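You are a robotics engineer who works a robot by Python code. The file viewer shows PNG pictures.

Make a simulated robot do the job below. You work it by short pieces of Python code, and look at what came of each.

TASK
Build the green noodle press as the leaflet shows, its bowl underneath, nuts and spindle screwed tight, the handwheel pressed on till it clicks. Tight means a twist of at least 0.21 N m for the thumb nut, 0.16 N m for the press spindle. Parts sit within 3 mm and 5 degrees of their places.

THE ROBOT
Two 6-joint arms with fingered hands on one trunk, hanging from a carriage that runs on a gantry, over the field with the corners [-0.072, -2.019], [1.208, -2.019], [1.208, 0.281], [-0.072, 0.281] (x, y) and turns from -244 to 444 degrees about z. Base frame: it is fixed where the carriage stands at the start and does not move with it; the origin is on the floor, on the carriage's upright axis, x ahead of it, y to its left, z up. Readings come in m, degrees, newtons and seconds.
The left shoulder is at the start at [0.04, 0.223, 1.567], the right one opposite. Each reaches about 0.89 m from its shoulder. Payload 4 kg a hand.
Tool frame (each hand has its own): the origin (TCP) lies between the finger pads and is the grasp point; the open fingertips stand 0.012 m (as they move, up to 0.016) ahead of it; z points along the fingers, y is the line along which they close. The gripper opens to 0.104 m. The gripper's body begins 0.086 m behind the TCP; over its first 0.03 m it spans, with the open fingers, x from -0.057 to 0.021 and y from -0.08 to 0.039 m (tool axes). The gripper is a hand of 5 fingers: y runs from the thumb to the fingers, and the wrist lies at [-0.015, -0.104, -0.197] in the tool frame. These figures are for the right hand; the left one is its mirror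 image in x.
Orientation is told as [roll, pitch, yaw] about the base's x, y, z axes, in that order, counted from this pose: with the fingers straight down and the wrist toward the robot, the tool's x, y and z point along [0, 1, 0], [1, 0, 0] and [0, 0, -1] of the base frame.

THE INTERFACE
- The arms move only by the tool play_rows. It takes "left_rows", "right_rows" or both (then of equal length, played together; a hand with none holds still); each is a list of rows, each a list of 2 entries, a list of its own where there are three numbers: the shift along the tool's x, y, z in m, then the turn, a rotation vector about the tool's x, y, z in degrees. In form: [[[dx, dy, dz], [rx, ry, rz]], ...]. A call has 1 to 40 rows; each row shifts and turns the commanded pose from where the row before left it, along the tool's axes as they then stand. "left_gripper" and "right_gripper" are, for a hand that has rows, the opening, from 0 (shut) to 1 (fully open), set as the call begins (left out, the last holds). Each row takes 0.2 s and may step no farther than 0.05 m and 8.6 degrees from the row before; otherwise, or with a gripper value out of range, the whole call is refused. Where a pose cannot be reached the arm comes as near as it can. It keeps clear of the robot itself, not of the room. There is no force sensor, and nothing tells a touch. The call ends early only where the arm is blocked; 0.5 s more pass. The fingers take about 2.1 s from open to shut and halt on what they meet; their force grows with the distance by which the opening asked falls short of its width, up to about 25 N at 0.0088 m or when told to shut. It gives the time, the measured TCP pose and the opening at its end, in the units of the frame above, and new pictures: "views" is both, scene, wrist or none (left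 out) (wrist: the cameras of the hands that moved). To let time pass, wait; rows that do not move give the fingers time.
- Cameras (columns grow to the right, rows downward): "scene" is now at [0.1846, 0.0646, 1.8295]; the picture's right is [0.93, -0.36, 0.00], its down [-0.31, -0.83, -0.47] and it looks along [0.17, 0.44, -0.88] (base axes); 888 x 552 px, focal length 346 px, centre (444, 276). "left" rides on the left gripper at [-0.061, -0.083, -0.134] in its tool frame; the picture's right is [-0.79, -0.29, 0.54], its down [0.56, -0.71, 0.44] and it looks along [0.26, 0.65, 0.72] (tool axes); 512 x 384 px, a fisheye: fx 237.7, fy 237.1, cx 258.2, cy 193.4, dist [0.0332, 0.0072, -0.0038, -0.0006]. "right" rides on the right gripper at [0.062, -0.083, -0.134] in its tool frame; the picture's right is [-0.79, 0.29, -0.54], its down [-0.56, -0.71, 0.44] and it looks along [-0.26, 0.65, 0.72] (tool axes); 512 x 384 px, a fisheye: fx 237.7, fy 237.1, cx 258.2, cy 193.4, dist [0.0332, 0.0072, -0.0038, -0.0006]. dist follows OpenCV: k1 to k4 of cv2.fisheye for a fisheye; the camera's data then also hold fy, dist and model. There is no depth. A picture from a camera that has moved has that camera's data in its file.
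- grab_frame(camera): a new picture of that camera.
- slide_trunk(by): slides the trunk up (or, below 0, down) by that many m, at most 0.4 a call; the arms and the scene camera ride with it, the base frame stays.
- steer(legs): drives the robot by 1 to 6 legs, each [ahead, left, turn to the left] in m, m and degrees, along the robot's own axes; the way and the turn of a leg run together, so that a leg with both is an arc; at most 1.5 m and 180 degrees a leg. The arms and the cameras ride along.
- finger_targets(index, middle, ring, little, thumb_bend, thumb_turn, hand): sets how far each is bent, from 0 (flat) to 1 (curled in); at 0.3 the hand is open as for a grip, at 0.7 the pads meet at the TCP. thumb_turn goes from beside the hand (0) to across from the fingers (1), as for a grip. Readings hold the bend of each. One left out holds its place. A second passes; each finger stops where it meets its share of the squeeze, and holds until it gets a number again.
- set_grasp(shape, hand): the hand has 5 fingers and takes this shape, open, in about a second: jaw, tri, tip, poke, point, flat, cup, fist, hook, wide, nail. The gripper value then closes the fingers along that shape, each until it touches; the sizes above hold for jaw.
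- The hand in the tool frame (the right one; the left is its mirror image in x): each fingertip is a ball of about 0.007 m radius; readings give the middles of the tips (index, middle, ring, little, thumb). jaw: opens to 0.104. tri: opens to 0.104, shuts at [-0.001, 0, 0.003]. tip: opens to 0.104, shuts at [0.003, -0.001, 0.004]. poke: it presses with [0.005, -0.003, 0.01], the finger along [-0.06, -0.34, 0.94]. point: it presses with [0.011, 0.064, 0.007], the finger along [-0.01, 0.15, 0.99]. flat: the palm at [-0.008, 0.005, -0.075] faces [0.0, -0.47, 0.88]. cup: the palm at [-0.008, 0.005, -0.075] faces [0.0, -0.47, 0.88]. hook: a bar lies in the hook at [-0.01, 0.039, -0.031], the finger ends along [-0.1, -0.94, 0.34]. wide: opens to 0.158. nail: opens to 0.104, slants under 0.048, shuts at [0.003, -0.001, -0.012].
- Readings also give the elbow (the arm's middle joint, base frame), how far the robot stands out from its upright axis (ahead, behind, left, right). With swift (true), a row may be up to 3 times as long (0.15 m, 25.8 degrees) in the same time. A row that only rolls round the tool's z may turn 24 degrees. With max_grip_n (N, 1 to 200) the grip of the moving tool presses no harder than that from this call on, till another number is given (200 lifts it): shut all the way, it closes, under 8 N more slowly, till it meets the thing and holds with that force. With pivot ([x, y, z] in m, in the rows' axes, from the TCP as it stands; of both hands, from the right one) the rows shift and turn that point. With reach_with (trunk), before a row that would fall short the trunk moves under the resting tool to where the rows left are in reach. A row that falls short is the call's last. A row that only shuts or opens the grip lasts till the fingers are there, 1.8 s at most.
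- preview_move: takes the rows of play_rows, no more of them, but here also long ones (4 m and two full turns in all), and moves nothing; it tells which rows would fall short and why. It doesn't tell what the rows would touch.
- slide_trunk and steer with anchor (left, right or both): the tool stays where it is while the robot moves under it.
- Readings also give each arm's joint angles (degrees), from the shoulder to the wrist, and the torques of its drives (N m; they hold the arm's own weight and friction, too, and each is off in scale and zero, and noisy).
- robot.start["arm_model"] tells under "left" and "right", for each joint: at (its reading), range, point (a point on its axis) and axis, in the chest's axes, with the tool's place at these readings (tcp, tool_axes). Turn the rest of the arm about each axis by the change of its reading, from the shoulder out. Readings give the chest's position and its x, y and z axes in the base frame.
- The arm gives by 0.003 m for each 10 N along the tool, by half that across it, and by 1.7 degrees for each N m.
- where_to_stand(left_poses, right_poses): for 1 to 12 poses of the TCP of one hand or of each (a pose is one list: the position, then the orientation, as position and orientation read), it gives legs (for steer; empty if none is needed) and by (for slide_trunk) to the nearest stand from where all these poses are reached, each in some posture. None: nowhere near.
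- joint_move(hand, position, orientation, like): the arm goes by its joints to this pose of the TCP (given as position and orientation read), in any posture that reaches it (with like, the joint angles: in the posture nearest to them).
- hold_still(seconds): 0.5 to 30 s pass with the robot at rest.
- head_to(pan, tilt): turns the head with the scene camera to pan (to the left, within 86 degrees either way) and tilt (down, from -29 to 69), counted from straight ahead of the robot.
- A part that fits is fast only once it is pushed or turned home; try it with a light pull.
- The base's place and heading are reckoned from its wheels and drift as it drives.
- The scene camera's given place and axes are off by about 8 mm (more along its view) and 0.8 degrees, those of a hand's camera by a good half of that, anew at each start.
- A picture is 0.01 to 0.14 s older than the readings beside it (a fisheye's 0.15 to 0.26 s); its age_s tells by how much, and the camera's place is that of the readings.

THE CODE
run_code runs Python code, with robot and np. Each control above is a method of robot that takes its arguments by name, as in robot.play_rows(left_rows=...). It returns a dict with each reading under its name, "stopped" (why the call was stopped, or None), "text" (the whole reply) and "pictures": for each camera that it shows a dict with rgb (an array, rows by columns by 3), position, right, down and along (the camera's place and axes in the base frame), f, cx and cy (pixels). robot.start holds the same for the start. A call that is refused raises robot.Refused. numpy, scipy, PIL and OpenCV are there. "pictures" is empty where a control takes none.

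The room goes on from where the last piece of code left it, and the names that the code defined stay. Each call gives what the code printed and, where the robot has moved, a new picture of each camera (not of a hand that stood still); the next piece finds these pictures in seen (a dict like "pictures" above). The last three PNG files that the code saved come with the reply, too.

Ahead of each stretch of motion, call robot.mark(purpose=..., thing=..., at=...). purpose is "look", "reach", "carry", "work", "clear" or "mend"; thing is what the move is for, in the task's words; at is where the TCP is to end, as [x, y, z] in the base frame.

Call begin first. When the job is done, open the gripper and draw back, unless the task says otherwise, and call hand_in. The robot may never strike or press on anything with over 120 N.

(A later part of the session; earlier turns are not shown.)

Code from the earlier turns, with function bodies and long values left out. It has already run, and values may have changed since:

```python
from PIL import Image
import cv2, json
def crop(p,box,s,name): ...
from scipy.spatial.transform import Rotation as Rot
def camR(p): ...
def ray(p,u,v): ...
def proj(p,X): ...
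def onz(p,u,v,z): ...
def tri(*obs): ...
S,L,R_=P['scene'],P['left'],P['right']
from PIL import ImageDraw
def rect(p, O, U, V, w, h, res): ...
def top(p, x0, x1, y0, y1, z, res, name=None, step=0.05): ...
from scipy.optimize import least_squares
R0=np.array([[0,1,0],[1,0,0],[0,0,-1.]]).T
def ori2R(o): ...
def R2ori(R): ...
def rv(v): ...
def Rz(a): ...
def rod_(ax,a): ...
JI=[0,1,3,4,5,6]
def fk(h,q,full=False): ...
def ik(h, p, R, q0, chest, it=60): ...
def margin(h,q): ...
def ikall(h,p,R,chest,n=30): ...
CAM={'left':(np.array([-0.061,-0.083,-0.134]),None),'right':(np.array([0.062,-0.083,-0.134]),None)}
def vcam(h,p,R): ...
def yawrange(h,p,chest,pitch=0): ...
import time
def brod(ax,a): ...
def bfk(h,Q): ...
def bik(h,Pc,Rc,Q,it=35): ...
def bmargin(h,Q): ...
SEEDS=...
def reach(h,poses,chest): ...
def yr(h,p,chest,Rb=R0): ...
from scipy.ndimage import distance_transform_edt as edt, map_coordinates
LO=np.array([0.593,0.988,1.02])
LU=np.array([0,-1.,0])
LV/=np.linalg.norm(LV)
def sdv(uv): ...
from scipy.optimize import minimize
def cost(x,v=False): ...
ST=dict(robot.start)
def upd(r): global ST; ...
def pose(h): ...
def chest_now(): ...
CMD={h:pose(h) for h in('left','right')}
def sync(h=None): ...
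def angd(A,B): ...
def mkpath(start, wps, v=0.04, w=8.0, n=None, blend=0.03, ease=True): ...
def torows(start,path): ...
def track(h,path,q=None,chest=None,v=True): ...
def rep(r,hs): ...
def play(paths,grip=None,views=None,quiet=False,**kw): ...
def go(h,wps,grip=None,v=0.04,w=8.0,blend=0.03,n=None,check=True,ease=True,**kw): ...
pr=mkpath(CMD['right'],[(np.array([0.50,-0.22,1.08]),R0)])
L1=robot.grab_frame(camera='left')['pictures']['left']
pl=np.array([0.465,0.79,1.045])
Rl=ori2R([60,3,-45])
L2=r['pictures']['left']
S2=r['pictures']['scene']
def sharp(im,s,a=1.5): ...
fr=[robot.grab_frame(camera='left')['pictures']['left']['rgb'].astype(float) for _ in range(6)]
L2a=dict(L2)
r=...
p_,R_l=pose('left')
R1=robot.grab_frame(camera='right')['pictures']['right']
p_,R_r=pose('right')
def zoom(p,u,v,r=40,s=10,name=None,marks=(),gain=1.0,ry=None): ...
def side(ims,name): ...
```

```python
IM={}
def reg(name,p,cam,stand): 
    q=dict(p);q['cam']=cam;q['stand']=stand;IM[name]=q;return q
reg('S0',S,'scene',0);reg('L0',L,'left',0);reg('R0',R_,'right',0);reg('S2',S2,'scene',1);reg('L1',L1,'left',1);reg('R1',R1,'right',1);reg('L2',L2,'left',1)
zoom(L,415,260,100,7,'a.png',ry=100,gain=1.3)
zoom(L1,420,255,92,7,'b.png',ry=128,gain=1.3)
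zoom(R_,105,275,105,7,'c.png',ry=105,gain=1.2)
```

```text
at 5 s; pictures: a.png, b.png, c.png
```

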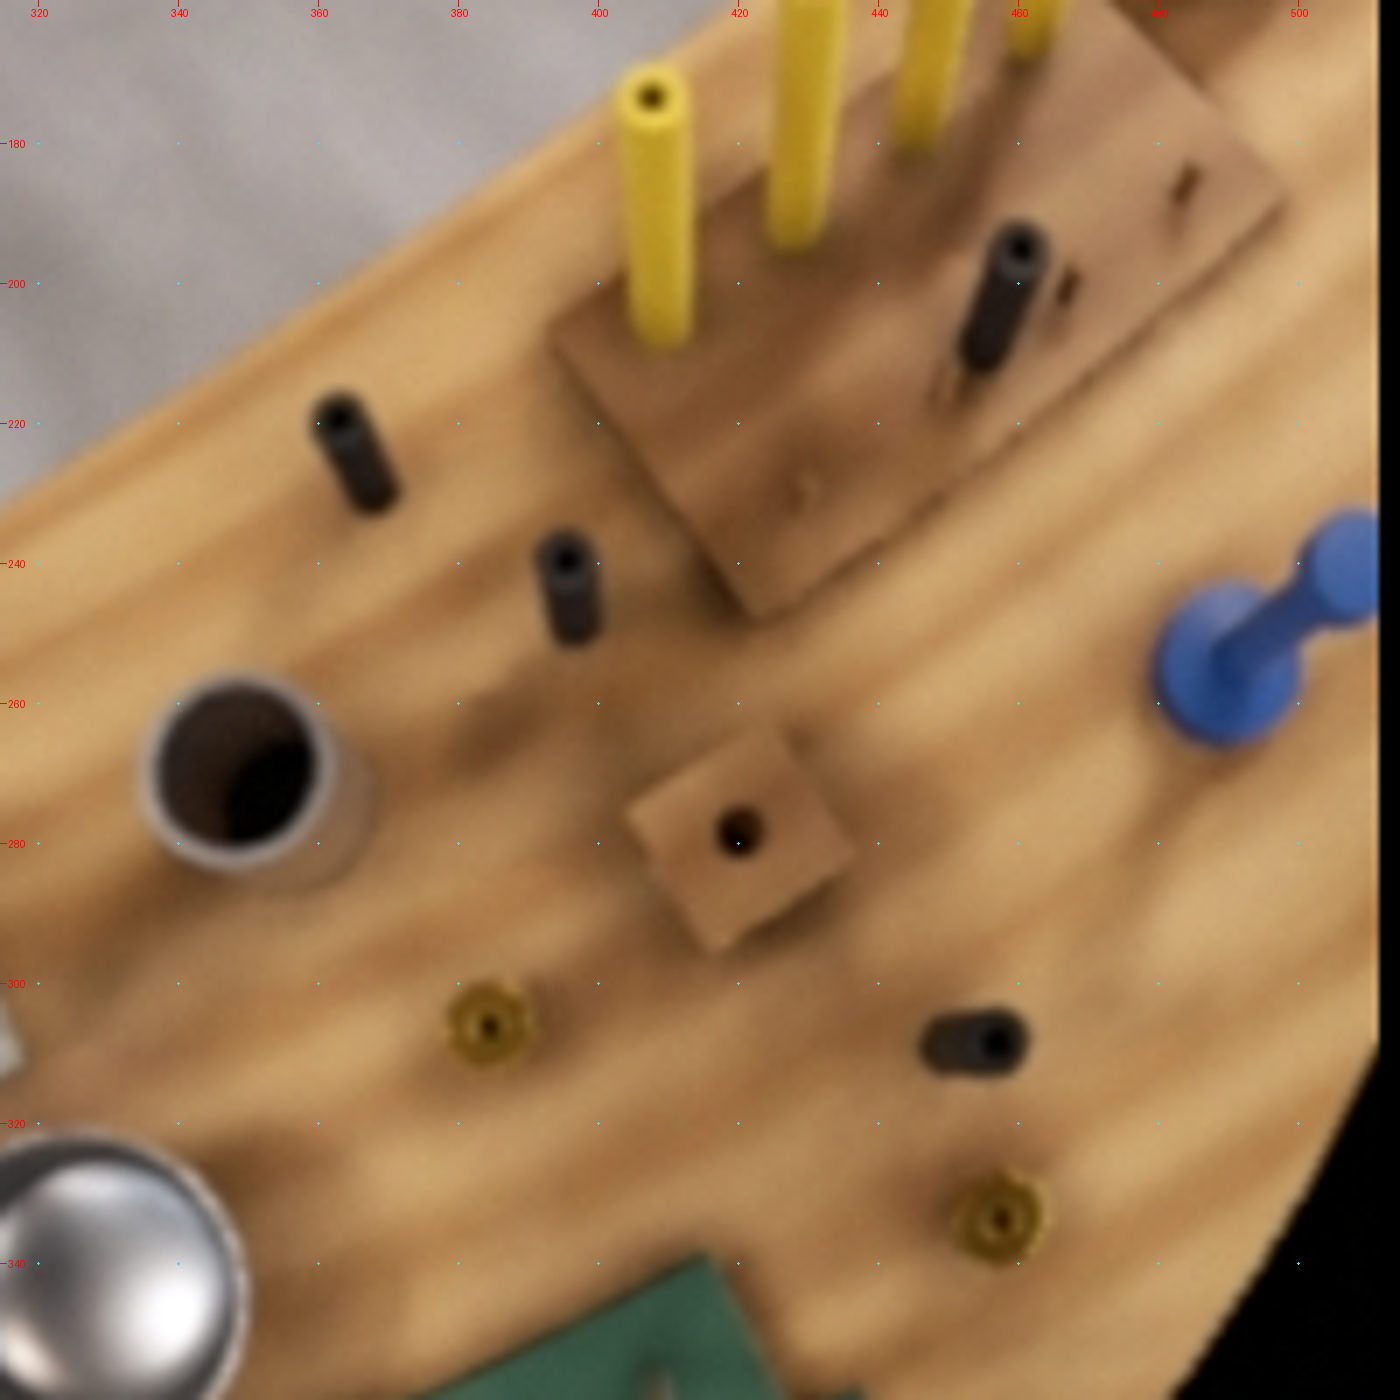

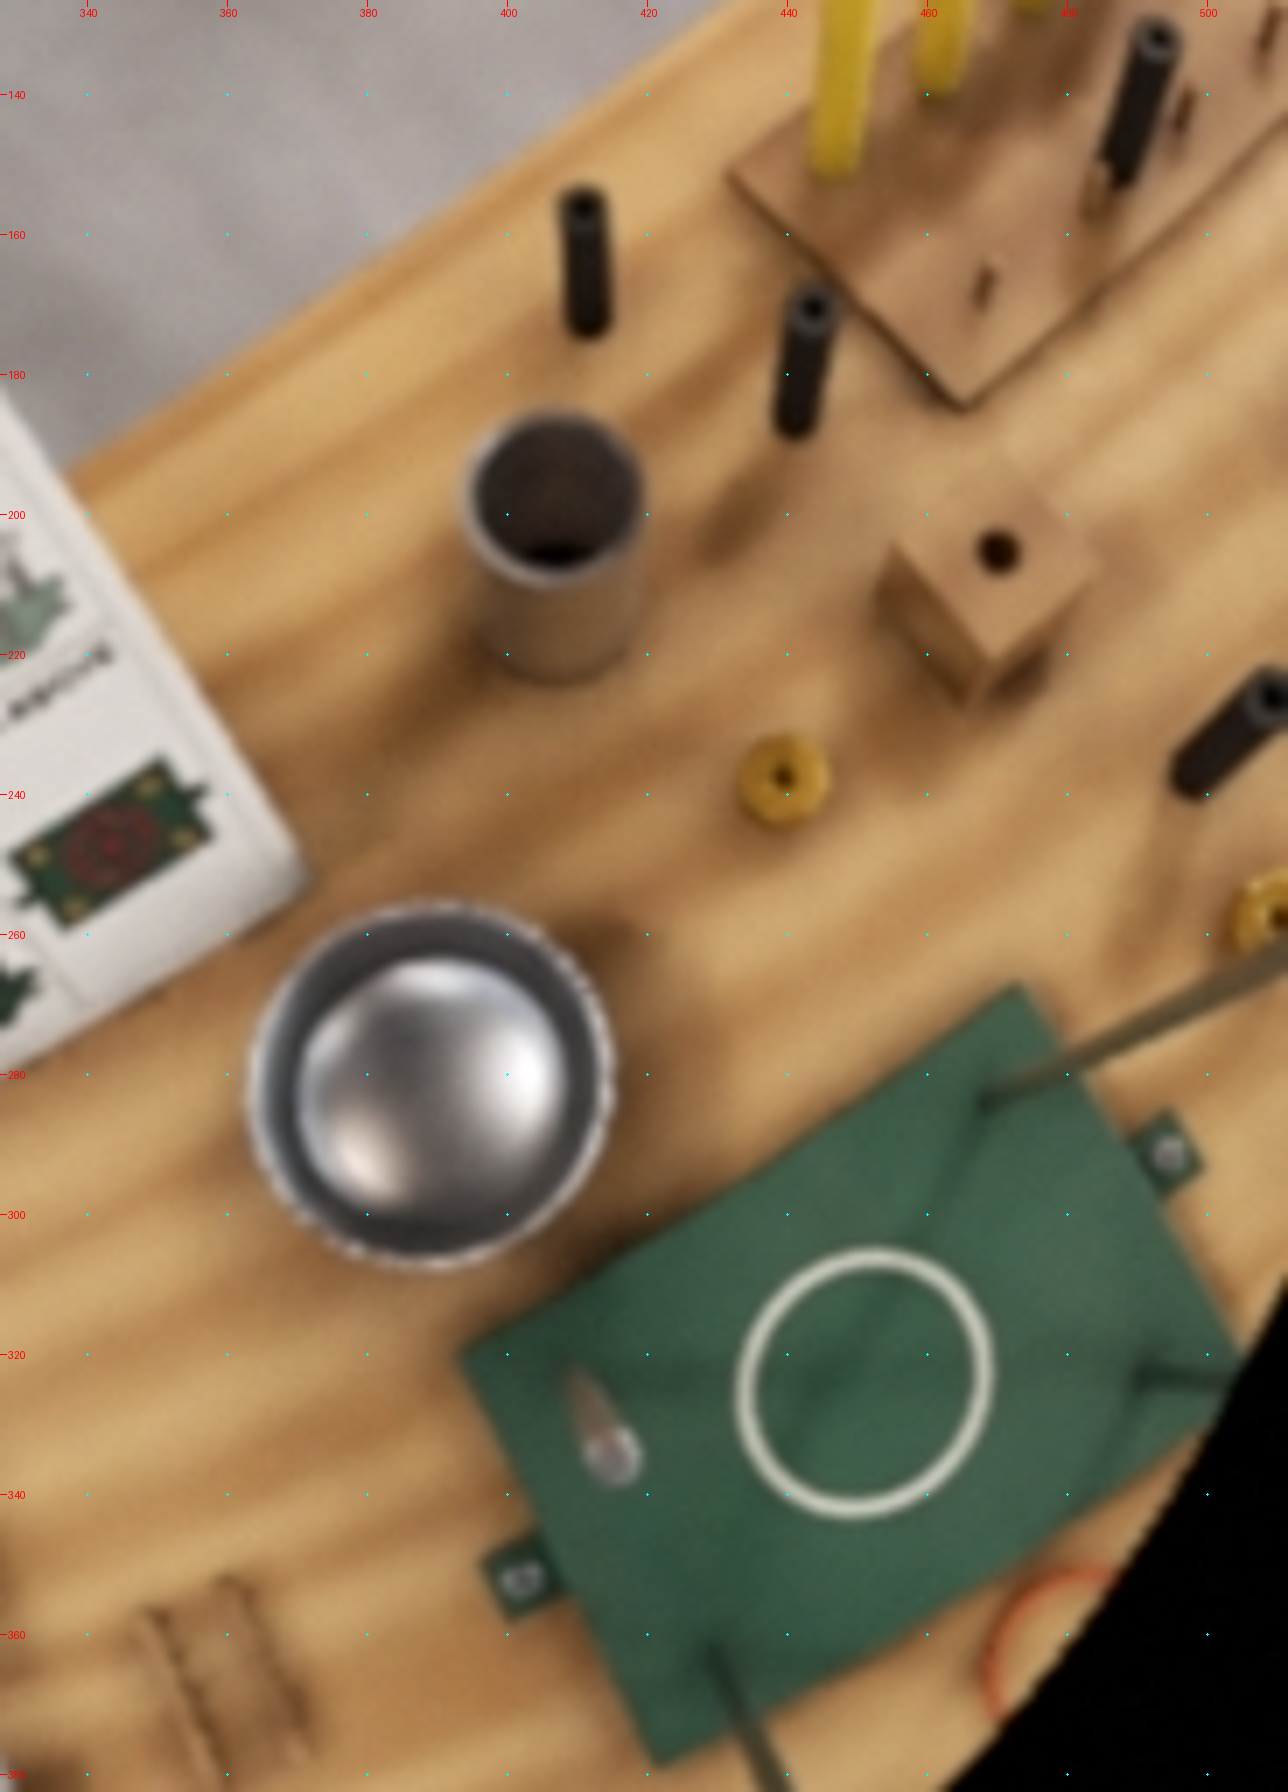

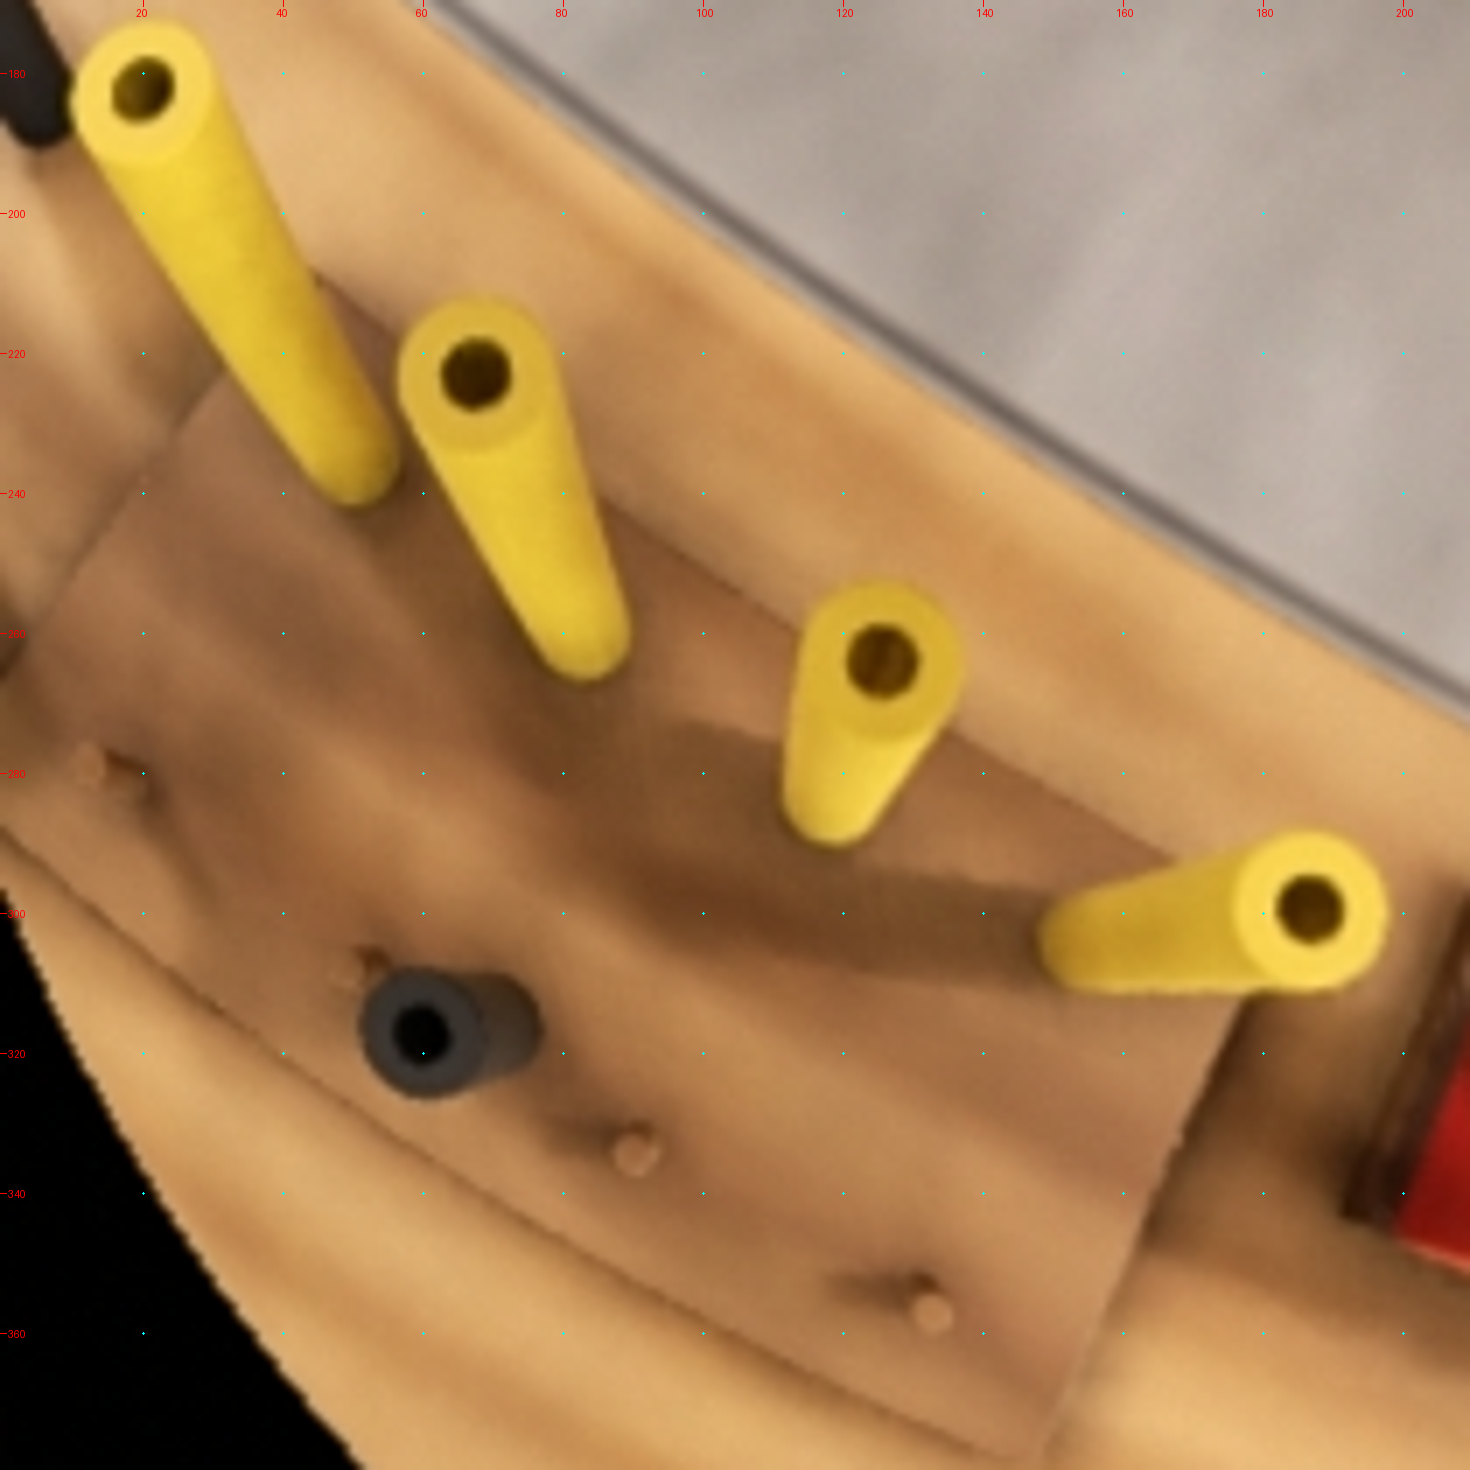

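```python
from scipy.ndimage import gaussian_filter
from scipy.sparse import lil_matrix
def gray(p): return p['rgb'].astype(float).mean(2)
def blob(p,u,v,r=3.0,sign=-1):
    g=gray(p)*sign;s=6;n=int(r*s*1.0)
    for it in range(4):
        a=np.arange(-n,n+1)/s;X,Y=np.meshgrid(u+a,v+a);w=map_coordinates(g,[Y,X],order=1,mode='nearest');m=np.hypot(X-u,Y-v)<=r
        hi=w[m].max();lo=np.percentile(w[m],35);ww=np.clip(w-(lo+hi)/2,0,None)*m
        ww=np.minimum(ww,0.25*(hi-lo))
        u,v=(ww*X).sum()/ww.sum(),(ww*Y).sum()/ww.sum()
    return u,v
OBS={}
def ob(im,name,u,v,dark=0,s=0.5):
    if dark: u,v=blob(IM[im],u,v,dark);s=min(s,0.35)
    OBS[(im,name)]=(u,v,s)
for n,u,v,d in [('k1',362.8,219,3),('k2',395.5,239.3,3),('k3',460.3,195,3),('k4',457,308.3,3),('y1',407.5,173.2,3.5),('blk',420,278.2,5),('n1',384.5,306,3),('n2',457.5,333.5,3),('bB',415.7,338,0),('y4',472,124,3),('y3',452,140,3),('y2',431,157,3)]: ob('L0',n,u,v,d)
for n,u,v,d in [('k1',410.7,156,2.5),('k2',443.7,170.5,2.5),('k3',493,132.5,2.5),('k4',509,226,2.3),('blk',470,205.3,4.5),('n1',439.3,237.5,3),('bB',473,266.3,0),('bD',392.3,320.3,0),('bC',421.8,379.3,0),('ringc',451,324,0),('sR',494.4,291.3,0),('sL',401.9,352.2,0),('y1',450.8,107.3,3),('y2',467,94,3),('y4',494.5,72.5,2.5),('gA',310.5,360.5,3),('gD',246.5,341.5,3),('gC',257.5,377,3),('boss',272.5,351.5,4)]: ob('L1',n,u,v,d)
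for n,u,v,d in [('y1',20,182.3,7),('y2',67.5,223,7),('y3',125.6,264,7),('y4',186.7,299.3,7),('k3',59.7,317.3,6.5)]: ob('R0',n,u,v,d)
for n,u,v,d in [('k1',113.7,202,5),('k2',100.7,268.3,5.5),('y1',210.7,240.5,6),('blk',66.7,337,9),('n1',10,298.3,5)]: ob('R1',n,u,v,d)
for n,u,v in [('bC',375.4,291.7),('bD',416.9,277.6),('bB',438.3,332),('bA',393.8,348.6),('ringc',405.5,310.8),('sR',417.2,343.6),('sL',395.4,282),('mA',352.2,245),('mB',379,236.4),('n2',435.2,358.7)]: ob('S0',n,u,v)
for n,u,v in [('bC',410,334.2),('bD',452.9,318.4),('bB',478.6,379.3),('bA',432.4,398.6),('ringc',443,356),('sR',457.6,393.2),('sL',430.2,323),('mB',411.3,272.4)]: ob('S2',n,u,v)
PT={}
MOUNT={c:np.zeros(6) for c in('scene','left','right')}
DRIFT={0:np.zeros(3),1:np.zeros(3)};REF=1;PN={};PRI={}
def corr(p,mount=None,drift=None,pn=None):
    q=dict(p);m=MOUNT[p['cam']] if mount is None else mount;R=Rot.from_matrix(camR(p)).as_matrix() if 'R_' not in p else p['R_'];p['R_']=R
    if pn is not None: m=m+pn
    pos=p['position']+R@m[:3];R=R@Rot.from_rotvec(m[3:]).as_matrix()
    d=DRIFT.get(p.get('stand'),np.zeros(3)) if drift is None else drift
    c,s=np.cos(d[2]),np.sin(d[2]);Z=np.array([[c,-s,0],[s,c,0],[0,0,1]]);o=np.array([0.22,0.51,0])
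    pos=Z@(pos-o)+o+[d[0],d[1],0];R=Z@R
    q.update(position=pos,right=R[:,0],down=R[:,1],along=R[:,2]);q.pop('R_');return q
def C(name): return corr(IM[name],pn=PN.get(name))
def initpt(n):
    o=[(C(i),u,v) for (i,m),(u,v,s) in OBS.items() if m==n]
    if len(o)>1: PT[n]=tri(*o)[0]
    elif n not in PT: PT[n]=onz(*o[0],0.78)
PNS=np.array([0.0005]*3+[0.0015]*3)
def ba(extra=None,v=True):
    names=sorted({n for _,n in OBS});ims=sorted({i for i,_ in OBS});sts=[s for s in DRIFT if s!=REF];cams=list(MOUNT)
    for n in names:
        if n not in PT: initpt(n)
    x0=np.r_[np.concatenate([MOUNT[c] for c in cams]),np.ravel([DRIFT[s] for s in sts]),np.ravel([PN.get(i,np.zeros(6)) for i in ims]),np.ravel([PT[n] for n in names])]
    o1=18;o2=o1+3*len(sts);o3=o2+6*len(ims);ni={n:k for k,n in enumerate(names)}
    by={i:[(ni[n],)+OBS[(j,n)] for (j,n) in OBS if j==i] for i in ims};by={i:np.array(b) for i,b in by.items()}
    X0=x0[o3:].copy()
    def f(x):
        X=x[o3:].reshape(-1,3);r=[]
        for k,i in enumerate(ims):
            p=IM[i];ci=cams.index(p['cam']);d=np.zeros(3) if p['stand']==REF else x[o1+3*sts.index(p['stand']):][:3]
            q=corr(p,x[6*ci:6*ci+6],d,x[o2+6*k:o2+6*k+6]);b=by[i]
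            e=((proj(q,X[b[:,0].astype(int)])-b[:,1:3])/b[:,3:4]).ravel();r.append(e/(1+(e/3)**2)**0.25)
        r.append(x[:18]/np.r_[0.008,0.008,0.012,[0.014]*3,[0.004]*3,[0.008]*3,[0.004]*3,[0.008]*3])
        r.append(x[o1:o2]/np.tile([0.006,0.006,0.008],len(sts)));r.append(x[o2:o3]/np.tile(PNS,len(ims)));r.append((x[o3:]-X0)/0.1)
        if extra: r.append(np.array(extra({n:X[k] for n,k in ni.items()})))
        return np.concatenate(r)
    s=least_squares(f,x0,x_scale=0.001,method='trf',max_nfev=25);x=s.x
    for k,c in enumerate(cams): MOUNT[c]=x[6*k:6*k+6]
    for k,c in enumerate(sts): DRIFT[c]=x[o1+3*k:o1+3*k+3]
    for k,c in enumerate(ims): PN[c]=x[o2+6*k:o2+6*k+6]
    for n,k in ni.items(): PT[n]=x[o3+3*k:o3+3*k+3]
    sd=np.sqrt(np.diag(np.linalg.inv(s.jac.T@s.jac)))
    global SDP;SDP={n:sd[o3+3*k:o3+3*k+3] for n,k in ni.items()}
    if v:
        print('cost',round(s.cost,1),'nobs',len(OBS))
        for k,c in enumerate(cams): print(c,(MOUNT[c][:3]*1e3).round(1),np.degrees(MOUNT[c][3:]).round(2),'sd',(sd[6*k:6*k+3]*1e3).round(1),np.degrees(sd[6*k+3:6*k+6]).round(2))
        print('drift',{k:(d*[1e3,1e3,57.3]).round(2).tolist() for k,d in DRIFT.items()})
        for (i,n),(u,vv,s_) in OBS.items():
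            e=proj(C(i),PT[n])-[u,vv]
            if np.linalg.norm(e)>max(1.0,2.5*s_): print(' big',i,n,e.round(1))
def pts(ns=None):
    for n in ns or sorted(PT): print(n,PT[n],(SDP.get(n,np.zeros(3))*1e3).round(1))
def same(X,ns,ax,s):
    ns=[n for n in ns if n in X]
    if len(ns)<2: return []
    a=np.array([X[n][ax] for n in ns]);return list((a-a.mean())/s)
def ex(X):
    return same(X,['bA','bB','bC','bD','ringc'],2,0.0003)+same(X,['y1','y2','y3','y4'],2,0.0003)+same(X,['k1','k2','k4'],2,0.0003)+same(X,['n1','n2','n3','n4'],2,0.001)+same(X,['gA','gB','gC','gD'],2,0.0003)+same(X,['mA','mB','mC','mD'],2,0.0003)
ba(ex);pts()
```

```text
Traceback (most recent call last):
  File "code13", line 43, in ba
    if n not in PT: initpt(n)
                    ~~~~~~^^^
  File "code13", line 36, in initpt
    o=[(C(i),u,v) for (i,m),(u,v,s) in OBS.items() if m==n]
        ~^^^
  File "code13", line 34, in C
    def C(name): return corr(IM[name],pn=PN.get(name))
                        ~~~~^^^^^^^^^^^^^^^^^^^^^^^^^^
  File "code13", line 33, in corr
    q.update(position=pos,right=R[:,0],down=R[:,1],along=R[:,2]);q.pop('R_');return q
                                                                 ~~~~~^^^^^^
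KeyError: 'R_'
at 5 s; pictures: none, as the robot has not moved
```

```python
def corr(p,mount=None,drift=None,pn=None):
    if 'R_' not in p: p['R_']=Rot.from_matrix(camR(p)).as_matrix()
    q=dict(p);R=q.pop('R_');m=MOUNT[p['cam']] if mount is None else mount
    if pn is not None: m=m+pn
    pos=p['position']+R@m[:3];R=R@Rot.from_rotvec(m[3:]).as_matrix()
    d=DRIFT.get(p.get('stand'),np.zeros(3)) if drift is None else drift
    c,s=np.cos(d[2]),np.sin(d[2]);Z=np.array([[c,-s,0],[s,c,0],[0,0,1]]);o=np.array([0.22,0.51,0])
    pos=Z@(pos-o)+o+[d[0],d[1],0];R=Z@R
    q.update(position=pos,right=R[:,0],down=R[:,1],along=R[:,2]);return q
t=time.time();ba(ex);pts();print(time.time()-t)
```

```text
cost 6.0 nobs 59
scene [-1.9  0.4 13.3] [-0.12  0.04  0.11] sd [6.9 7.  8.2] [0.38 0.38 0.41]
left [-1.5  2.  -1.3] [-0.35  0.02  0.08] sd [3.3 3.1 3.1] [0.29 0.29 0.26]
right [ 3.2 -0.3  1.6] [ 0.03  0.29 -0.09] sd [3.  3.1 3.4] [0.34 0.39 0.3 ]
drift {0: [-2.26, 1.27, 0.04], 1: [0.0, 0.0, 0.0]}
bA [0.1451 0.4091 0.76  ] [4.5 3.7 7.1]
bB [0.293  0.4112 0.76  ] [3.7 3.4 7.1]
bC [0.1446 0.6177 0.76  ] [4.6 4.1 7.1]
bD [0.292  0.6191 0.76  ] [3.9 3.9 7.1]
blk [0.3974 0.3463 0.7956] [3.5 3.4 6. ]
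boss [0.3387 0.9023 0.7816] [ 7.3 50.4 86.3]
gA [0.288  0.8181 0.7818] [ 4.3 21.2 48.8]
gC [0.2876 0.9682 0.7818] [ 4.7 34.6 48.8]
gD [0.3871 0.9671 0.7818] [ 8.9 34.5 48.8]
k1 [0.568  0.3833 0.8224] [4.3 3.4 5.7]
k2 [0.4898 0.3492 0.8224] [3.8 3.4 5.7]
k3 [0.481  0.183  0.8317] [3.9 4.4 5.7]
k4 [0.3067 0.3182 0.8224] [3.5 3.6 5.7]
mA [0.1174 0.8171 0.7768] [ 5.5 12.5 17.5]
mB [0.2172 0.8189 0.7768] [ 4.9 11.1 17.5]
n1 [0.3885 0.4387 0.7663] [3.6 3.3 6.4]
n2 [0.2545 0.332  0.7661] [3.9 3.7 6.5]
ringc [0.2184 0.5152 0.76  ] [4.  3.5 7.1]
sL [0.2185 0.6313 0.7561] [4.2 4.1 8.7]
sR [0.2191 0.3988 0.7547] [4.  3.6 7.1]
y1 [0.5565 0.2672 0.9104] [4.  3.8 4.8]
y2 [0.5564 0.2075 0.9104] [4.1 4.1 4.8]
y3 [0.5565 0.1479 0.9103] [4.2 4.6 4.8]
y4 [0.5564 0.0885 0.9103] [4.3 5.3 4.8]
0.7525482177734375
at 5 s; pictures: none, as the robot has not moved
```

```python
TZ=0.75
ROD=dict(A=np.array([0.1675,0.4355]),B=np.array([0.2700,0.4360]),C=np.array([0.1670,0.5920]),D=np.array([0.2700,0.5930]));RTOP=1.025
def seg(a,b,r0,r1=None,n=None):
    a=np.array(a,float);b=np.array(b,float);r1=r0 if r1 is None else r1;n=n or max(2,int(np.linalg.norm(b-a)/(0.6*min(r0,r1)))+1)
    s=np.linspace(0,1,n)[:,None];return np.c_[a+(b-a)*s,r0+(r1-r0)*s]
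def handsph(h,w=0.03,shape='jaw'):
    o=w/2+0.007;S_=[]
    for x in(0.005,-0.017,-0.04): S_.append(seg((x,-0.055,-0.125),(x,0.022,-0.08),0.02,0.018))
    for i,(x,xt,zt) in enumerate(((0.012,0.008,0.004),(-0.01,-0.01,0.004),(-0.03,-0.028,0),(-0.049,-0.05,-0.014))):
        pip=(x,0.034+0.45*o,-0.035+0.5*min(zt,0));S_.append(seg((x,0.03,-0.07),pip,0.011,0.01))
        if shape=='jaw' or i<2: S_.append(seg(pip,(xt,o,zt),0.01,0.007))
        else: S_.append(seg(pip,(x,0.01,-0.03),0.01,0.007))
    S_+=[seg((0,-0.04,-0.095),(0,-0.032-0.35*o,-0.05),0.02,0.014),seg((0,-0.032-0.35*o,-0.05),(0,-o,0.003),0.013,0.007)]
    S_+=[seg((0.062,-0.088,-0.14),(0.062,-0.088,-0.14),0.02),seg((0.062,-0.088,-0.14),(0.01,-0.085,-0.165),0.01),seg((-0.015,-0.0713,-0.1533),(-0.015,-0.112,-0.207),0.042)]
    S_=np.vstack(S_)
    if h=='left':S_[:,0]*=-1
    return S_
def armsph(h,q,chest,w=0.03,shape='jaw',hand=True):
    a,B,pts,axs=fk(h,q,True)
    M=np.c_[axs[3],-axs[4]];t_=np.linalg.lstsq(M,pts[4]-pts[3],rcond=None)[0];I=pts[3]+axs[3]*t_[0];u=(I-pts[4])/np.linalg.norm(I-pts[4])
    S_=[seg(pts[1],pts[2],0.06,0.05),seg(pts[2],pts[3],0.05,0.042),seg(pts[3],I,0.04),seg(I+0.005*u,pts[4],0.043)]
    if hand: H=handsph(h,w,shape);S_.append(np.c_[H[:,:3]@B.T+a,H[:,3]])
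    S_=np.vstack(S_);S_[:,:3]=S_[:,:3]@Rz(chest[3]).T+chest[:3];return S_
# obstacles: upright cylinders (x,y,z0,z1,r)
OB={k:(*ROD[k],0.76,RTOP,0.0045) for k in ROD}
for k in('k1','k2','k3','k4'):OB[k]=(*PT[k][:2],TZ,PT[k][2],0.0095)
for k in('y1','y2','y3','y4'):OB[k]=(*PT[k][:2],TZ,PT[k][2],0.0095)
OB.update(barrel=(0.481,0.459,TZ,0.86,0.029),bowl=(0.366,0.589,TZ,0.80,0.056),plunger=(0.352,0.176,TZ,0.87,0.025),blk=(0.397,0.346,TZ,0.797,0.036),spindle=(0.11,0.31,TZ,0.82,0.016),wheel=(0.23,0.085,TZ,0.78,0.052),table=(0.36,0.3,0,TZ,1.0))
def clear(S_,skip=(),name=False):
    ks=[k for k in OB if k not in skip];O=np.array([OB[k] for k in ks])
    dr=np.hypot(S_[:,None,0]-O[:,0],S_[:,None,1]-O[:,1])-O[:,4];dz=np.maximum(S_[:,None,2]-O[:,3],O[:,2]-S_[:,None,2])
    d=np.hypot(np.maximum(dr,0),np.maximum(dz,0))+np.minimum(np.maximum(dr,dz),0)-S_[:,None,3]
    dm=d.min(0)
    a=S_[:,:3]-LO;uu=np.clip(a@LU,0,0.4);vv=np.clip(a@LV,-0.01,0.3);dl=(np.linalg.norm(a-uu[:,None]*LU-vv[:,None]*LV,axis=1)-S_[:,3]).min()-0.005
    dm=np.r_[dm,dl];ks=ks+['leaflet'];i=dm.argmin()
    return (dm[i],ks[i]) if name else dm[i]
def Rg(h,yaw,lean=0,pitch=0):
    # lean: hand leans to the little-finger side; pitch>0: fingers point forward (wrist lower)
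    s=1 if h=='right' else -1
    return Rz(yaw)@rv([s*lean,0,0])@rv([0,-pitch,0])@R0
print(Rg('right',0,30)@[0,0,-1],Rg('left',0,30)@[0,0,-1],Rg('right',0,0,20)@[0,0,1])
def seqok(h,seqs,chest,skip=(),w=0.03,shape='tri'):
    # seqs: list of lists of poses (same length); returns per seq best (joint margin, clearance)
    C_=Rz(chest[3]);k=len(SEEDS);n=len(seqs);Q=np.tile(SEEDS,(n,1));M=np.full(n*k,999.);Qs=[]
    for j in range(len(seqs[0])):
        Pc=np.array([C_.T@(np.asarray(s[j][0])-np.array(chest[:3])) for s in seqs]);Rc=np.array([C_.T@s[j][1] for s in seqs])
        Qn,e=bik(h,np.repeat(Pc,k,0),np.repeat(Rc,k,0),Q,35 if j==0 else 14)
        m=np.where(e<1.5e-3,bmargin(h,Qn),-1)
        if j: m=np.where(np.abs(Qn-Q).max(1)>70,-1,m)
        Q=Qn;M=np.minimum(M,m);Qs.append(Q)
    out=[]
    for i in range(n):
        best=(-1,-1,None);seen_=[]
        for a in range(k):
            z=i*k+a
            if M[z]>2 and all(np.abs(Qs[0][z]-o).max()>5 for o in seen_):
                seen_.append(Qs[0][z]);c=min(clear(armsph(h,q[z],chest,w,shape),skip) for q in Qs)
                if min(M[z]/8,c/0.012)>min(best[0]/8,best[1]/0.012): best=(M[z],c,[q[z] for q in Qs])
        out.append(best)
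    return out
YS=list(range(-180,180,15))
def show(o): 
    s=''.join('.' if m<0 else 'x' if c<0.008 else '#' if m>8 else '+' for m,c,_ in o);return s[:12]+'|'+s[12:]
def placeseq(h,rod,yaw):
    x,y=ROD[rod];return [((x,y,1.10),Rg(h,yaw)),((x,y,1.03),Rg(h,yaw,10)),((x,y,0.99),Rg(h,yaw,30)),((x,y,0.9),Rg(h,yaw,30)),((x,y,0.825),Rg(h,yaw,30))]
t=time.time()
for chest in [(-0.06,0.183,1.52,0),(-0.06,0.183,1.52,25),(-0.06,0.183,1.52,50),(-0.06,0.183,1.52,75)]:
    print(chest)
    for rod in 'ABCD': print('  ',rod,*[show(seqok(h,[placeseq(h,rod,y) for y in YS],chest,skip=(rod,))) for h in('left','right')])
    for k in('k1','k2','k3','k4'): print(' ',k,*[show(seqok(h,[[(PT[k]+[0,0,0.08],Rg(h,y)),(PT[k]-[0,0,0.012],Rg(h,y))] for y in YS],chest,skip=(k,))) for h in('left','right')])
print(time.time()-t)
```

```text
[ 0.    -0.5    0.866] [0.    0.5   0.866] [ 0.342   0.     -0.9397]
(-0.06, 0.183, 1.52, 0)
   A ......xxx...|............ ............|............
   B ........xxxx|xx..xxx..... ............|............
   C ............|......+..... ............|............
   D ............|.xx..xx..... ............|............
  k1 ............|............ ............|............
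  k2 ...........#|+.#......... ............|............
  k3 ............|............ ............|............
  k4 ...+xxxxxx#+|.+#++..++... ............|............
(-0.06, 0.183, 1.52, 25)
   A ........xxx#|+........... ............|............
   B ...........x|............ ............|............
   C ...........#|####++++x... ............|............
   D ............|.xxxx.xx.... ............|............
  k1 ............|............ ............|............
  k2 ............|............ ............|............
  k3 ............|............ ........####|#xxxxxx.....
  k4 ........xxx.|............ ............|....+####+..
(-0.06, 0.183, 1.52, 50)
   A ............|............ ............|........x...
   B ............|............ ............|......+.....
   C ............|............ ............|............
   D ............|............ ............|............
  k1 ............|............ ............|............
  k2 ............|............ ..........##|#######.....
  k3 ............|............ .....+######|#xxxxxx###..
  k4 ............|............ ##....xxxxx#|##++########
(-0.06, 0.183, 1.52, 75)
   A ............|............ ............|.......xxxxx
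   B ............|............ ...........x|x+..++++##..
   C ............|............ ............|.......x....
   D ............|............ ...........x|xx..xx#.....
  k1 ............|............ ..........##|######......
  k2 ............|............ .......#####|#########x..
  k3 ............|............ ######+#####|#xx..xx#####
  k4 ............|............ ####+..xxxx#|############
6.172303199768066
at 5 s; pictures: none, as the robot has not moved
```

```python
def seqok(h,seqs,chest,skip=(),w=0.03,shape='tri',zs=None):
    C_=Rz(chest[3]);k=len(SEEDS);n=len(seqs);Q=np.tile(SEEDS,(n,1));M=np.full(n*k,999.);Qs=[]
    chs=[np.array([chest[0],chest[1],zs[j] if zs else chest[2],chest[3]]) for j in range(len(seqs[0]))]
    for j in range(len(seqs[0])):
        Pc=np.array([C_.T@(np.asarray(s[j][0])-chs[j][:3]) for s in seqs]);Rc=np.array([C_.T@s[j][1] for s in seqs])
        Qn,e=bik(h,np.repeat(Pc,k,0),np.repeat(Rc,k,0),Q,35 if j==0 else 14)
        m=np.where(e<1.5e-3,bmargin(h,Qn),-1)
        if j: m=np.where(np.abs(Qn-Q).max(1)>70,-1,m)
        Q=Qn;M=np.minimum(M,m);Qs.append(Q)
    out=[]
    for i in range(n):
        best=(-1,-1,None);seen_=[]
        for a in range(k):
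            z=i*k+a
            if M[z]>2 and all(np.abs(Qs[0][z]-o).max()>5 for o in seen_):
                seen_.append(Qs[0][z]);c=min(clear(armsph(h,q[z],ch,w,shape),skip) for q,ch in zip(Qs,chs))
                if min(M[z]/8,c/0.012)>min(best[0]/8,best[1]/0.012) or best[2] is None: best=(M[z],c,[q[z] for q in Qs])
        out.append(best)
    return out
t=time.time()
for chest in [(-0.06,0.183,1.5,90),(-0.06,0.1,1.5,90),(-0.06,0.1,1.5,75),(-0.06,0.183,1.5,110),(0.05,0.1,1.5,100)]:
    print(chest)
    for rod in 'ABCD': print('  ',rod,*[show(seqok('right',[placeseq('right',rod,y) for y in YS],chest,skip=(rod,),zs=zs)) for zs in([1.62,1.62,1.62,1.53,1.45],[1.56]*5)])
    for k in('k1','k2','k3','k4'): print(' ',k,*[show(seqok('right',[[(PT[k]+[0,0,0.08],Rg('right',y)),(PT[k]-[0,0,0.012],Rg('right',y))] for y in YS],chest,skip=(k,),zs=zs)) for zs in([1.45]*2,[1.56]*2)])
print(time.time()-t)
```

```text
(-0.06, 0.183, 1.5, 90)
   A xxx........+|+##+..xxxxxx ............|.+....xxxxxx
   B ##x.......xx|x########### ............|....#++###..
   C ..........++|#xxxxxxxxxxx ............|#xx..xxx....
   D ..........xx|xxxxxx####.. ............|xx..x##.....
  k1 ......######|###+...###.. ...........#|##..........
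  k2 ############|##++.....xx# .......#####|###..###....
  k3 ............|............ ....########|#xxx.xx.....
  k4 #####xx..xx#|####++...++# #####x.xxxx#|#####.######
(-0.06, 0.1, 1.5, 90)
   A xxx........+|###..xxxxxxx ............|++#...xxxx..
   B #x........xx|x########### ............|x+..####....
   C ...........+|#+xxxxxxx... ............|.#x.xx......
   D ..........xx|xxxxxx##.... ............|xx..x.......
  k1 ........####|#########... ............|............
  k2 ###+#++++###|#########xx# ..........##|###..##.....
  k3 +##########+|............ .....##+####|#xxxxxx##...
  k4 ####+.....x#|############ #####x.xxxx#|#####.######
(-0.06, 0.1, 1.5, 75)
   A ............|.......xxxxx ............|.......x....
   B .........xxx|x#++#######. ...........x|x+..+##.....
   C ...........+|..x....x.... ............|............
   D ..........xx|xxxxxx#..... ............|............
  k1 .........###|########.... ............|............
  k2 ........+###|#########xx# ............|#######.....
  k3 ####+++.+###|#xxxx..##### ......######|#xx.xxx##...
  k4 ##+......xx#|############ ##.....xxxx#|############
(-0.06, 0.183, 1.5, 110)
   A xxxx.......+|+#+++.xxxxxx ..x.........|......xx....
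   B ..xxxx.....x|x+.......... ............|............
   C x#+#+......+|##xxxxxxxxxx ............|.+...xxxx...
   D #..#+......x|xxxx.x..#### ............|............
  k1 ......#+....|............ ..........##|#...........
  k2 ............|............ .......#####|##.++.......
  k3 ............|............ .....#+++++.|............
  k4 ....+xxxxxx#|+........... #####xxx.xx#|###++++.++##
(0.05, 0.1, 1.5, 100)
   A xxx.........|........xxxx ............|.........xxx
   B ##xx......xx|x##++####### ............|.++..##+++#.
   C ...........+|#xxx.xxxxxx. ............|.#xx..xx....
   D ..........xx|xxxxxx####.. ............|.xx..##.....
  k1 ############|####+...+### .........###|####.###....
  k2 ########+.##|####++....x# ......#.####|#####.###xx#
  k3 .....+####++|............ ########+###|#xxxx..+++##
  k4 #####x....x+|############ #####x..xxx#|######.#####
9.734556436538696
at 5 s; pictures: none, as the robot has not moved
```

```python
q=np.array(ST['right_joint angles']);ql=np.array(ST['left_joint angles']);pR,RR=pose('right');c0=np.array(chest_now())
for s in np.linspace(0,1,10):
    ch=c0+s*np.array([0,-0.04,0,90]);q,e=ik('right',pR,RR,q,ch)
    print(q.round(),round(e,4),clear(armsph('right',q,ch,0.104),name=True),clear(armsph('left',ql,ch,0.104),name=True))
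print([a.round() for a in ikall('right',pR,RR,ch)])
chest=np.array([-0.06,0.14,1.62,90])
T=np.array([[*ROD[k],z] for k in ROD for z in(0.99,1.025,1.09)])
RS=[]
for rod,yaw in(('A',20),('B',45),('C',5),('D',100)):
    o=seqok('right',[placeseq('right',rod,yaw)],chest,skip=(rod,),zs=[1.62,1.62,1.62,1.53,1.45])[0];print(rod,o[0],o[1],[a.round().tolist() for a in o[2]])
    for a,z in zip(o[2],[1.62,1.62,1.62,1.53,1.45]): RS.append(armsph('right',a,(-0.06,0.14,1.62,90)))
RS=np.vstack(RS)[::2]
def sdist(A,B): return (np.linalg.norm(A[:,None,:3]-B[None,:,:3],axis=2)-A[:,None,3]-B[None,:,3]).min()
def cost2(x,v=False):
    q=np.zeros(7);q[JI]=x;p,R=fk('left',q);p=Rz(chest[3])@p+chest[:3];R=Rz(chest[3])@R
    cam=vcam('left',p,R);s=sdv(proj(cam,T));d=np.linalg.norm(T-cam['position'],axis=1)
    A=armsph('left',q,chest,0.104)[::2];cl=sdist(A,RS);A2=A.copy();A2[:,2]-=0.2;c2=clear(A2)
    c=d.mean()*5+(np.maximum(0,25-s)**2).sum()*3e-4+1e3*max(0,0.05-cl)**2+1e3*max(0,0.04-c2)**2+0.01*max(0,10-margin('left',q))**2+30*(cam['position'][2]-1.09)**2
    if v: print(q.round(),p,R2ori(R),'cam',cam['position'],'d',d[1::3],'s',s.min().round(),'cl',round(cl,3),round(c2,3),'c',round(c,2)); return p,R
    return c
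rs=np.random.RandomState(2);res=[]
for k in range(8):
    x0=np.array([0,-5,70,0,0,0])+rs.randn(6)*[10,8,15,40,30,50]
    r=minimize(cost2,x0,method='BFGS',options=dict(maxiter=50,eps=1e-2));res.append((r.fun,r.x))
res.sort(key=lambda a:a[0])
for f,x in res[:6]: cost2(x,True)
```

```text
[  53.  -22.    0.    2.  131.   28. -128.] 0.0 (np.float64(0.06786705628512077), 'y1') (np.float64(0.07266626451851996), 'leaflet')
[170. -23.   0.   2.  98. 109. 172.] 1.3186 (np.float64(0.6694084743182447), 'A') (np.float64(0.16740974268924597), 'leaflet')
[170. -23.   0.   2.  73.  57. 172.] 1.5819 (np.float64(0.6550862904319805), 'A') (np.float64(0.2084536548415848), 'C')
[170. -23.   0.   2. 123.  45. 172.] 1.4654 (np.float64(0.6391838507625545), 'A') (np.float64(0.2613313093504508), 'C')
[170. -23.   0.   2. 122.  73. 172.] 1.3406 (np.float64(0.6220741193228252), 'A') (np.float64(0.27817621247068136), 'table')
[170. -23.   0.   2. 102.  78. 172.] 1.3766 (np.float64(0.6041978613384666), 'A') (np.float64(0.27817621247068136), 'table')
[170. -23.   0.   2. 103.  65. 172.] 1.4414 (np.float64(0.586064243695084), 'A') (np.float64(0.27817621247068136), 'table')
[170. -23.   0.   2. 110.  69. 172.] 1.4224 (np.float64(0.5682478674363123), 'A') (np.float64(0.27817621247068136), 'table')
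[170. -23.   0.   2. 105.  74. 172.] 1.4208 (np.float64(0.551379906579651), 'A') (np.float64(0.2784506652292636), 'table')
[170. -23.   0.   2. 104.  71. 172.] 1.4573 (np.float64(0.5361304712414905), 'A') (np.float64(0.2859477452113898), 'table')
[array([-52.,  44.,   0.,  98.,  -6., -58., 126.])]
A 11.48490153963917 0.03876039455052727 [[-25.0, -12.0, 0.0, 126.0, 137.0, 83.0, -118.0], [-28.0, -6.0, 0.0, 115.0, 142.0, 66.0, -101.0], [-32.0, -2.0, 0.0, 105.0, 137.0, 40.0, -76.0], [-32.0, -2.0, 0.0, 105.0, 137.0, 40.0, -76.0], [-33.0, -2.0, 0.0, 106.0, 138.0, 41.0, -77.0]]
B 20.10694582290462 0.05800002798895989 [[-28.0, -3.0, 0.0, 117.0, -30.0, -63.0, 51.0], [-31.0, 3.0, 0.0, 104.0, -26.0, -44.0, 65.0], [-33.0, 9.0, 0.0, 89.0, -28.0, -13.0, 89.0], [-33.0, 9.0, 0.0, 89.0, -28.0, -13.0, 89.0], [-33.0, 10.0, 0.0, 91.0, -26.0, -14.0, 87.0]]
C 14.53254016329264 0.006761464959225007 [[7.0, -8.0, 0.0, 98.0, 134.0, 98.0, -104.0], [2.0, -7.0, 0.0, 89.0, 136.0, 80.0, -89.0], [-5.0, -6.0, 0.0, 85.0, 130.0, 56.0, -67.0], [-5.0, -6.0, 0.0, 85.0, 130.0, 56.0, -67.0], [-5.0, -6.0, 0.0, 87.0, 131.0, 57.0, -68.0]]
D 38.15333971040924 0.01948076211353323 [[-5.0, 15.0, 0.0, 104.0, 20.0, -61.0, -7.0], [-3.0, 17.0, 0.0, 89.0, 36.0, -52.0, -14.0], [6.0, 23.0, 0.0, 66.0, 70.0, -53.0, -32.0], [6.0, 23.0, 0.0, 66.0, 70.0, -53.0, -32.0], [6.0, 23.0, 0.0, 67.0, 70.0, -53.0, -30.0]]
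[ 12. -12.   0.  41. 101. -50. -76.] [0.0662 0.5635 1.0177] [-63.5204 -21.9123  80.8343] cam [-0.0445  0.4595  1.0939] d [0.2242 0.3228 0.2589 0.3485] s 19.0 cl 0.047 0.039 c 1.47
[  6. -14.   0.  43. -96.  42.  78.] [0.0368 0.5844 1.0213] [-25.0528 -28.0938  53.3907] cam [-0.0491  0.47    1.1128] d [0.2362 0.3327 0.2632 0.3531] s 23.0 cl 0.047 0.037 c 1.52
[  6. -15.   0.  35. -73.  49.  66.] [0.0413 0.5707 1.0277] [-41.5977 -34.4681  68.3216] cam [-0.0534  0.4483  1.0976] d [0.2329 0.3317 0.273  0.3617] s 20.0 cl 0.046 0.038 c 1.57
[-14. -13.   0.  81.  70. -75.   4.] [0.0308 0.3925 1.0694] [-96.2013  26.4717  63.8345] cam [-0.1188  0.4065  1.1488] d [0.3132 0.4091 0.3625 0.4486] s 20.0 cl 0.047 0.035 c 2.06
[-31. -14.   0.  88. -75.  72.  15.] [-0.0337  0.4318  1.1844] [ 60.5319 -51.1754 -14.1401] cam [-0.1294  0.3037  1.1272] d [0.3406 0.433  0.426  0.5037] s 35.0 cl 0.048 0.129 c 2.18
[ -8.  -6.   0.  60. -69.  79. -74.] [-0.0785  0.5366  1.1643] [119.8759  12.678  -22.5432] cam [-0.2107  0.4988  1.0646] d [0.3855 0.4864 0.3911 0.4915] s 22.0 cl 0.049 0.065 c 2.22
at 5 s; pictures: none, as the robot has not moved
```

```python
side([zoom(S,680,510,60,6,ry=42),zoom(R_,420,335,60,6,ry=48),zoom(R1,420,335,60,6,ry=48)],'a.png')
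def jpath(h,q0,q1,chest,n=12,w=0.104):
    for s in np.linspace(0,1,n):
        q=np.array(q0)*(1-s)+np.array(q1)*s;p,R=fk(h,q);p=Rz(chest[3])@p+chest[:3]
        print(p.round(3),R2ori(Rz(chest[3])@R).round(),clear(armsph(h,q,chest,w),name=True))
ch=np.array([-0.06,0.15,1.5676,90])
for k in('k1','k2'):
  for z,zc in((1.02,1.5676),(0.87,1.45),(0.81,1.45)):
    print(k,z,[a.round().tolist() for a in ikall('right',[*PT[k][:2],z],Rg('right',10),(-0.06,0.15,zc,90),40)])
```

```text
k1 1.02 [[-37.0, 68.0, 0.0, 90.0, -157.0, 56.0, -72.0], [-38.0, 49.0, 0.0, 95.0, 3.0, -61.0, 109.0]]
k1 0.87 [[-31.0, 60.0, 0.0, 84.0, -162.0, 54.0, -79.0], [-32.0, 42.0, 0.0, 88.0, -1.0, -57.0, 103.0]]
k1 0.81 [[-23.0, 34.0, 0.0, 72.0, -8.0, -49.0, 99.0]]
k2 1.02 [[-43.0, 41.0, 0.0, 107.0, -7.0, -68.0, 111.0]]
k2 0.87 [[-39.0, 35.0, 0.0, 100.0, -11.0, -64.0, 107.0]]
k2 0.81 [[-31.0, 27.0, 0.0, 85.0, -17.0, -55.0, 105.0]]
at 5 s; pictures: none, as the robot has not moved
```

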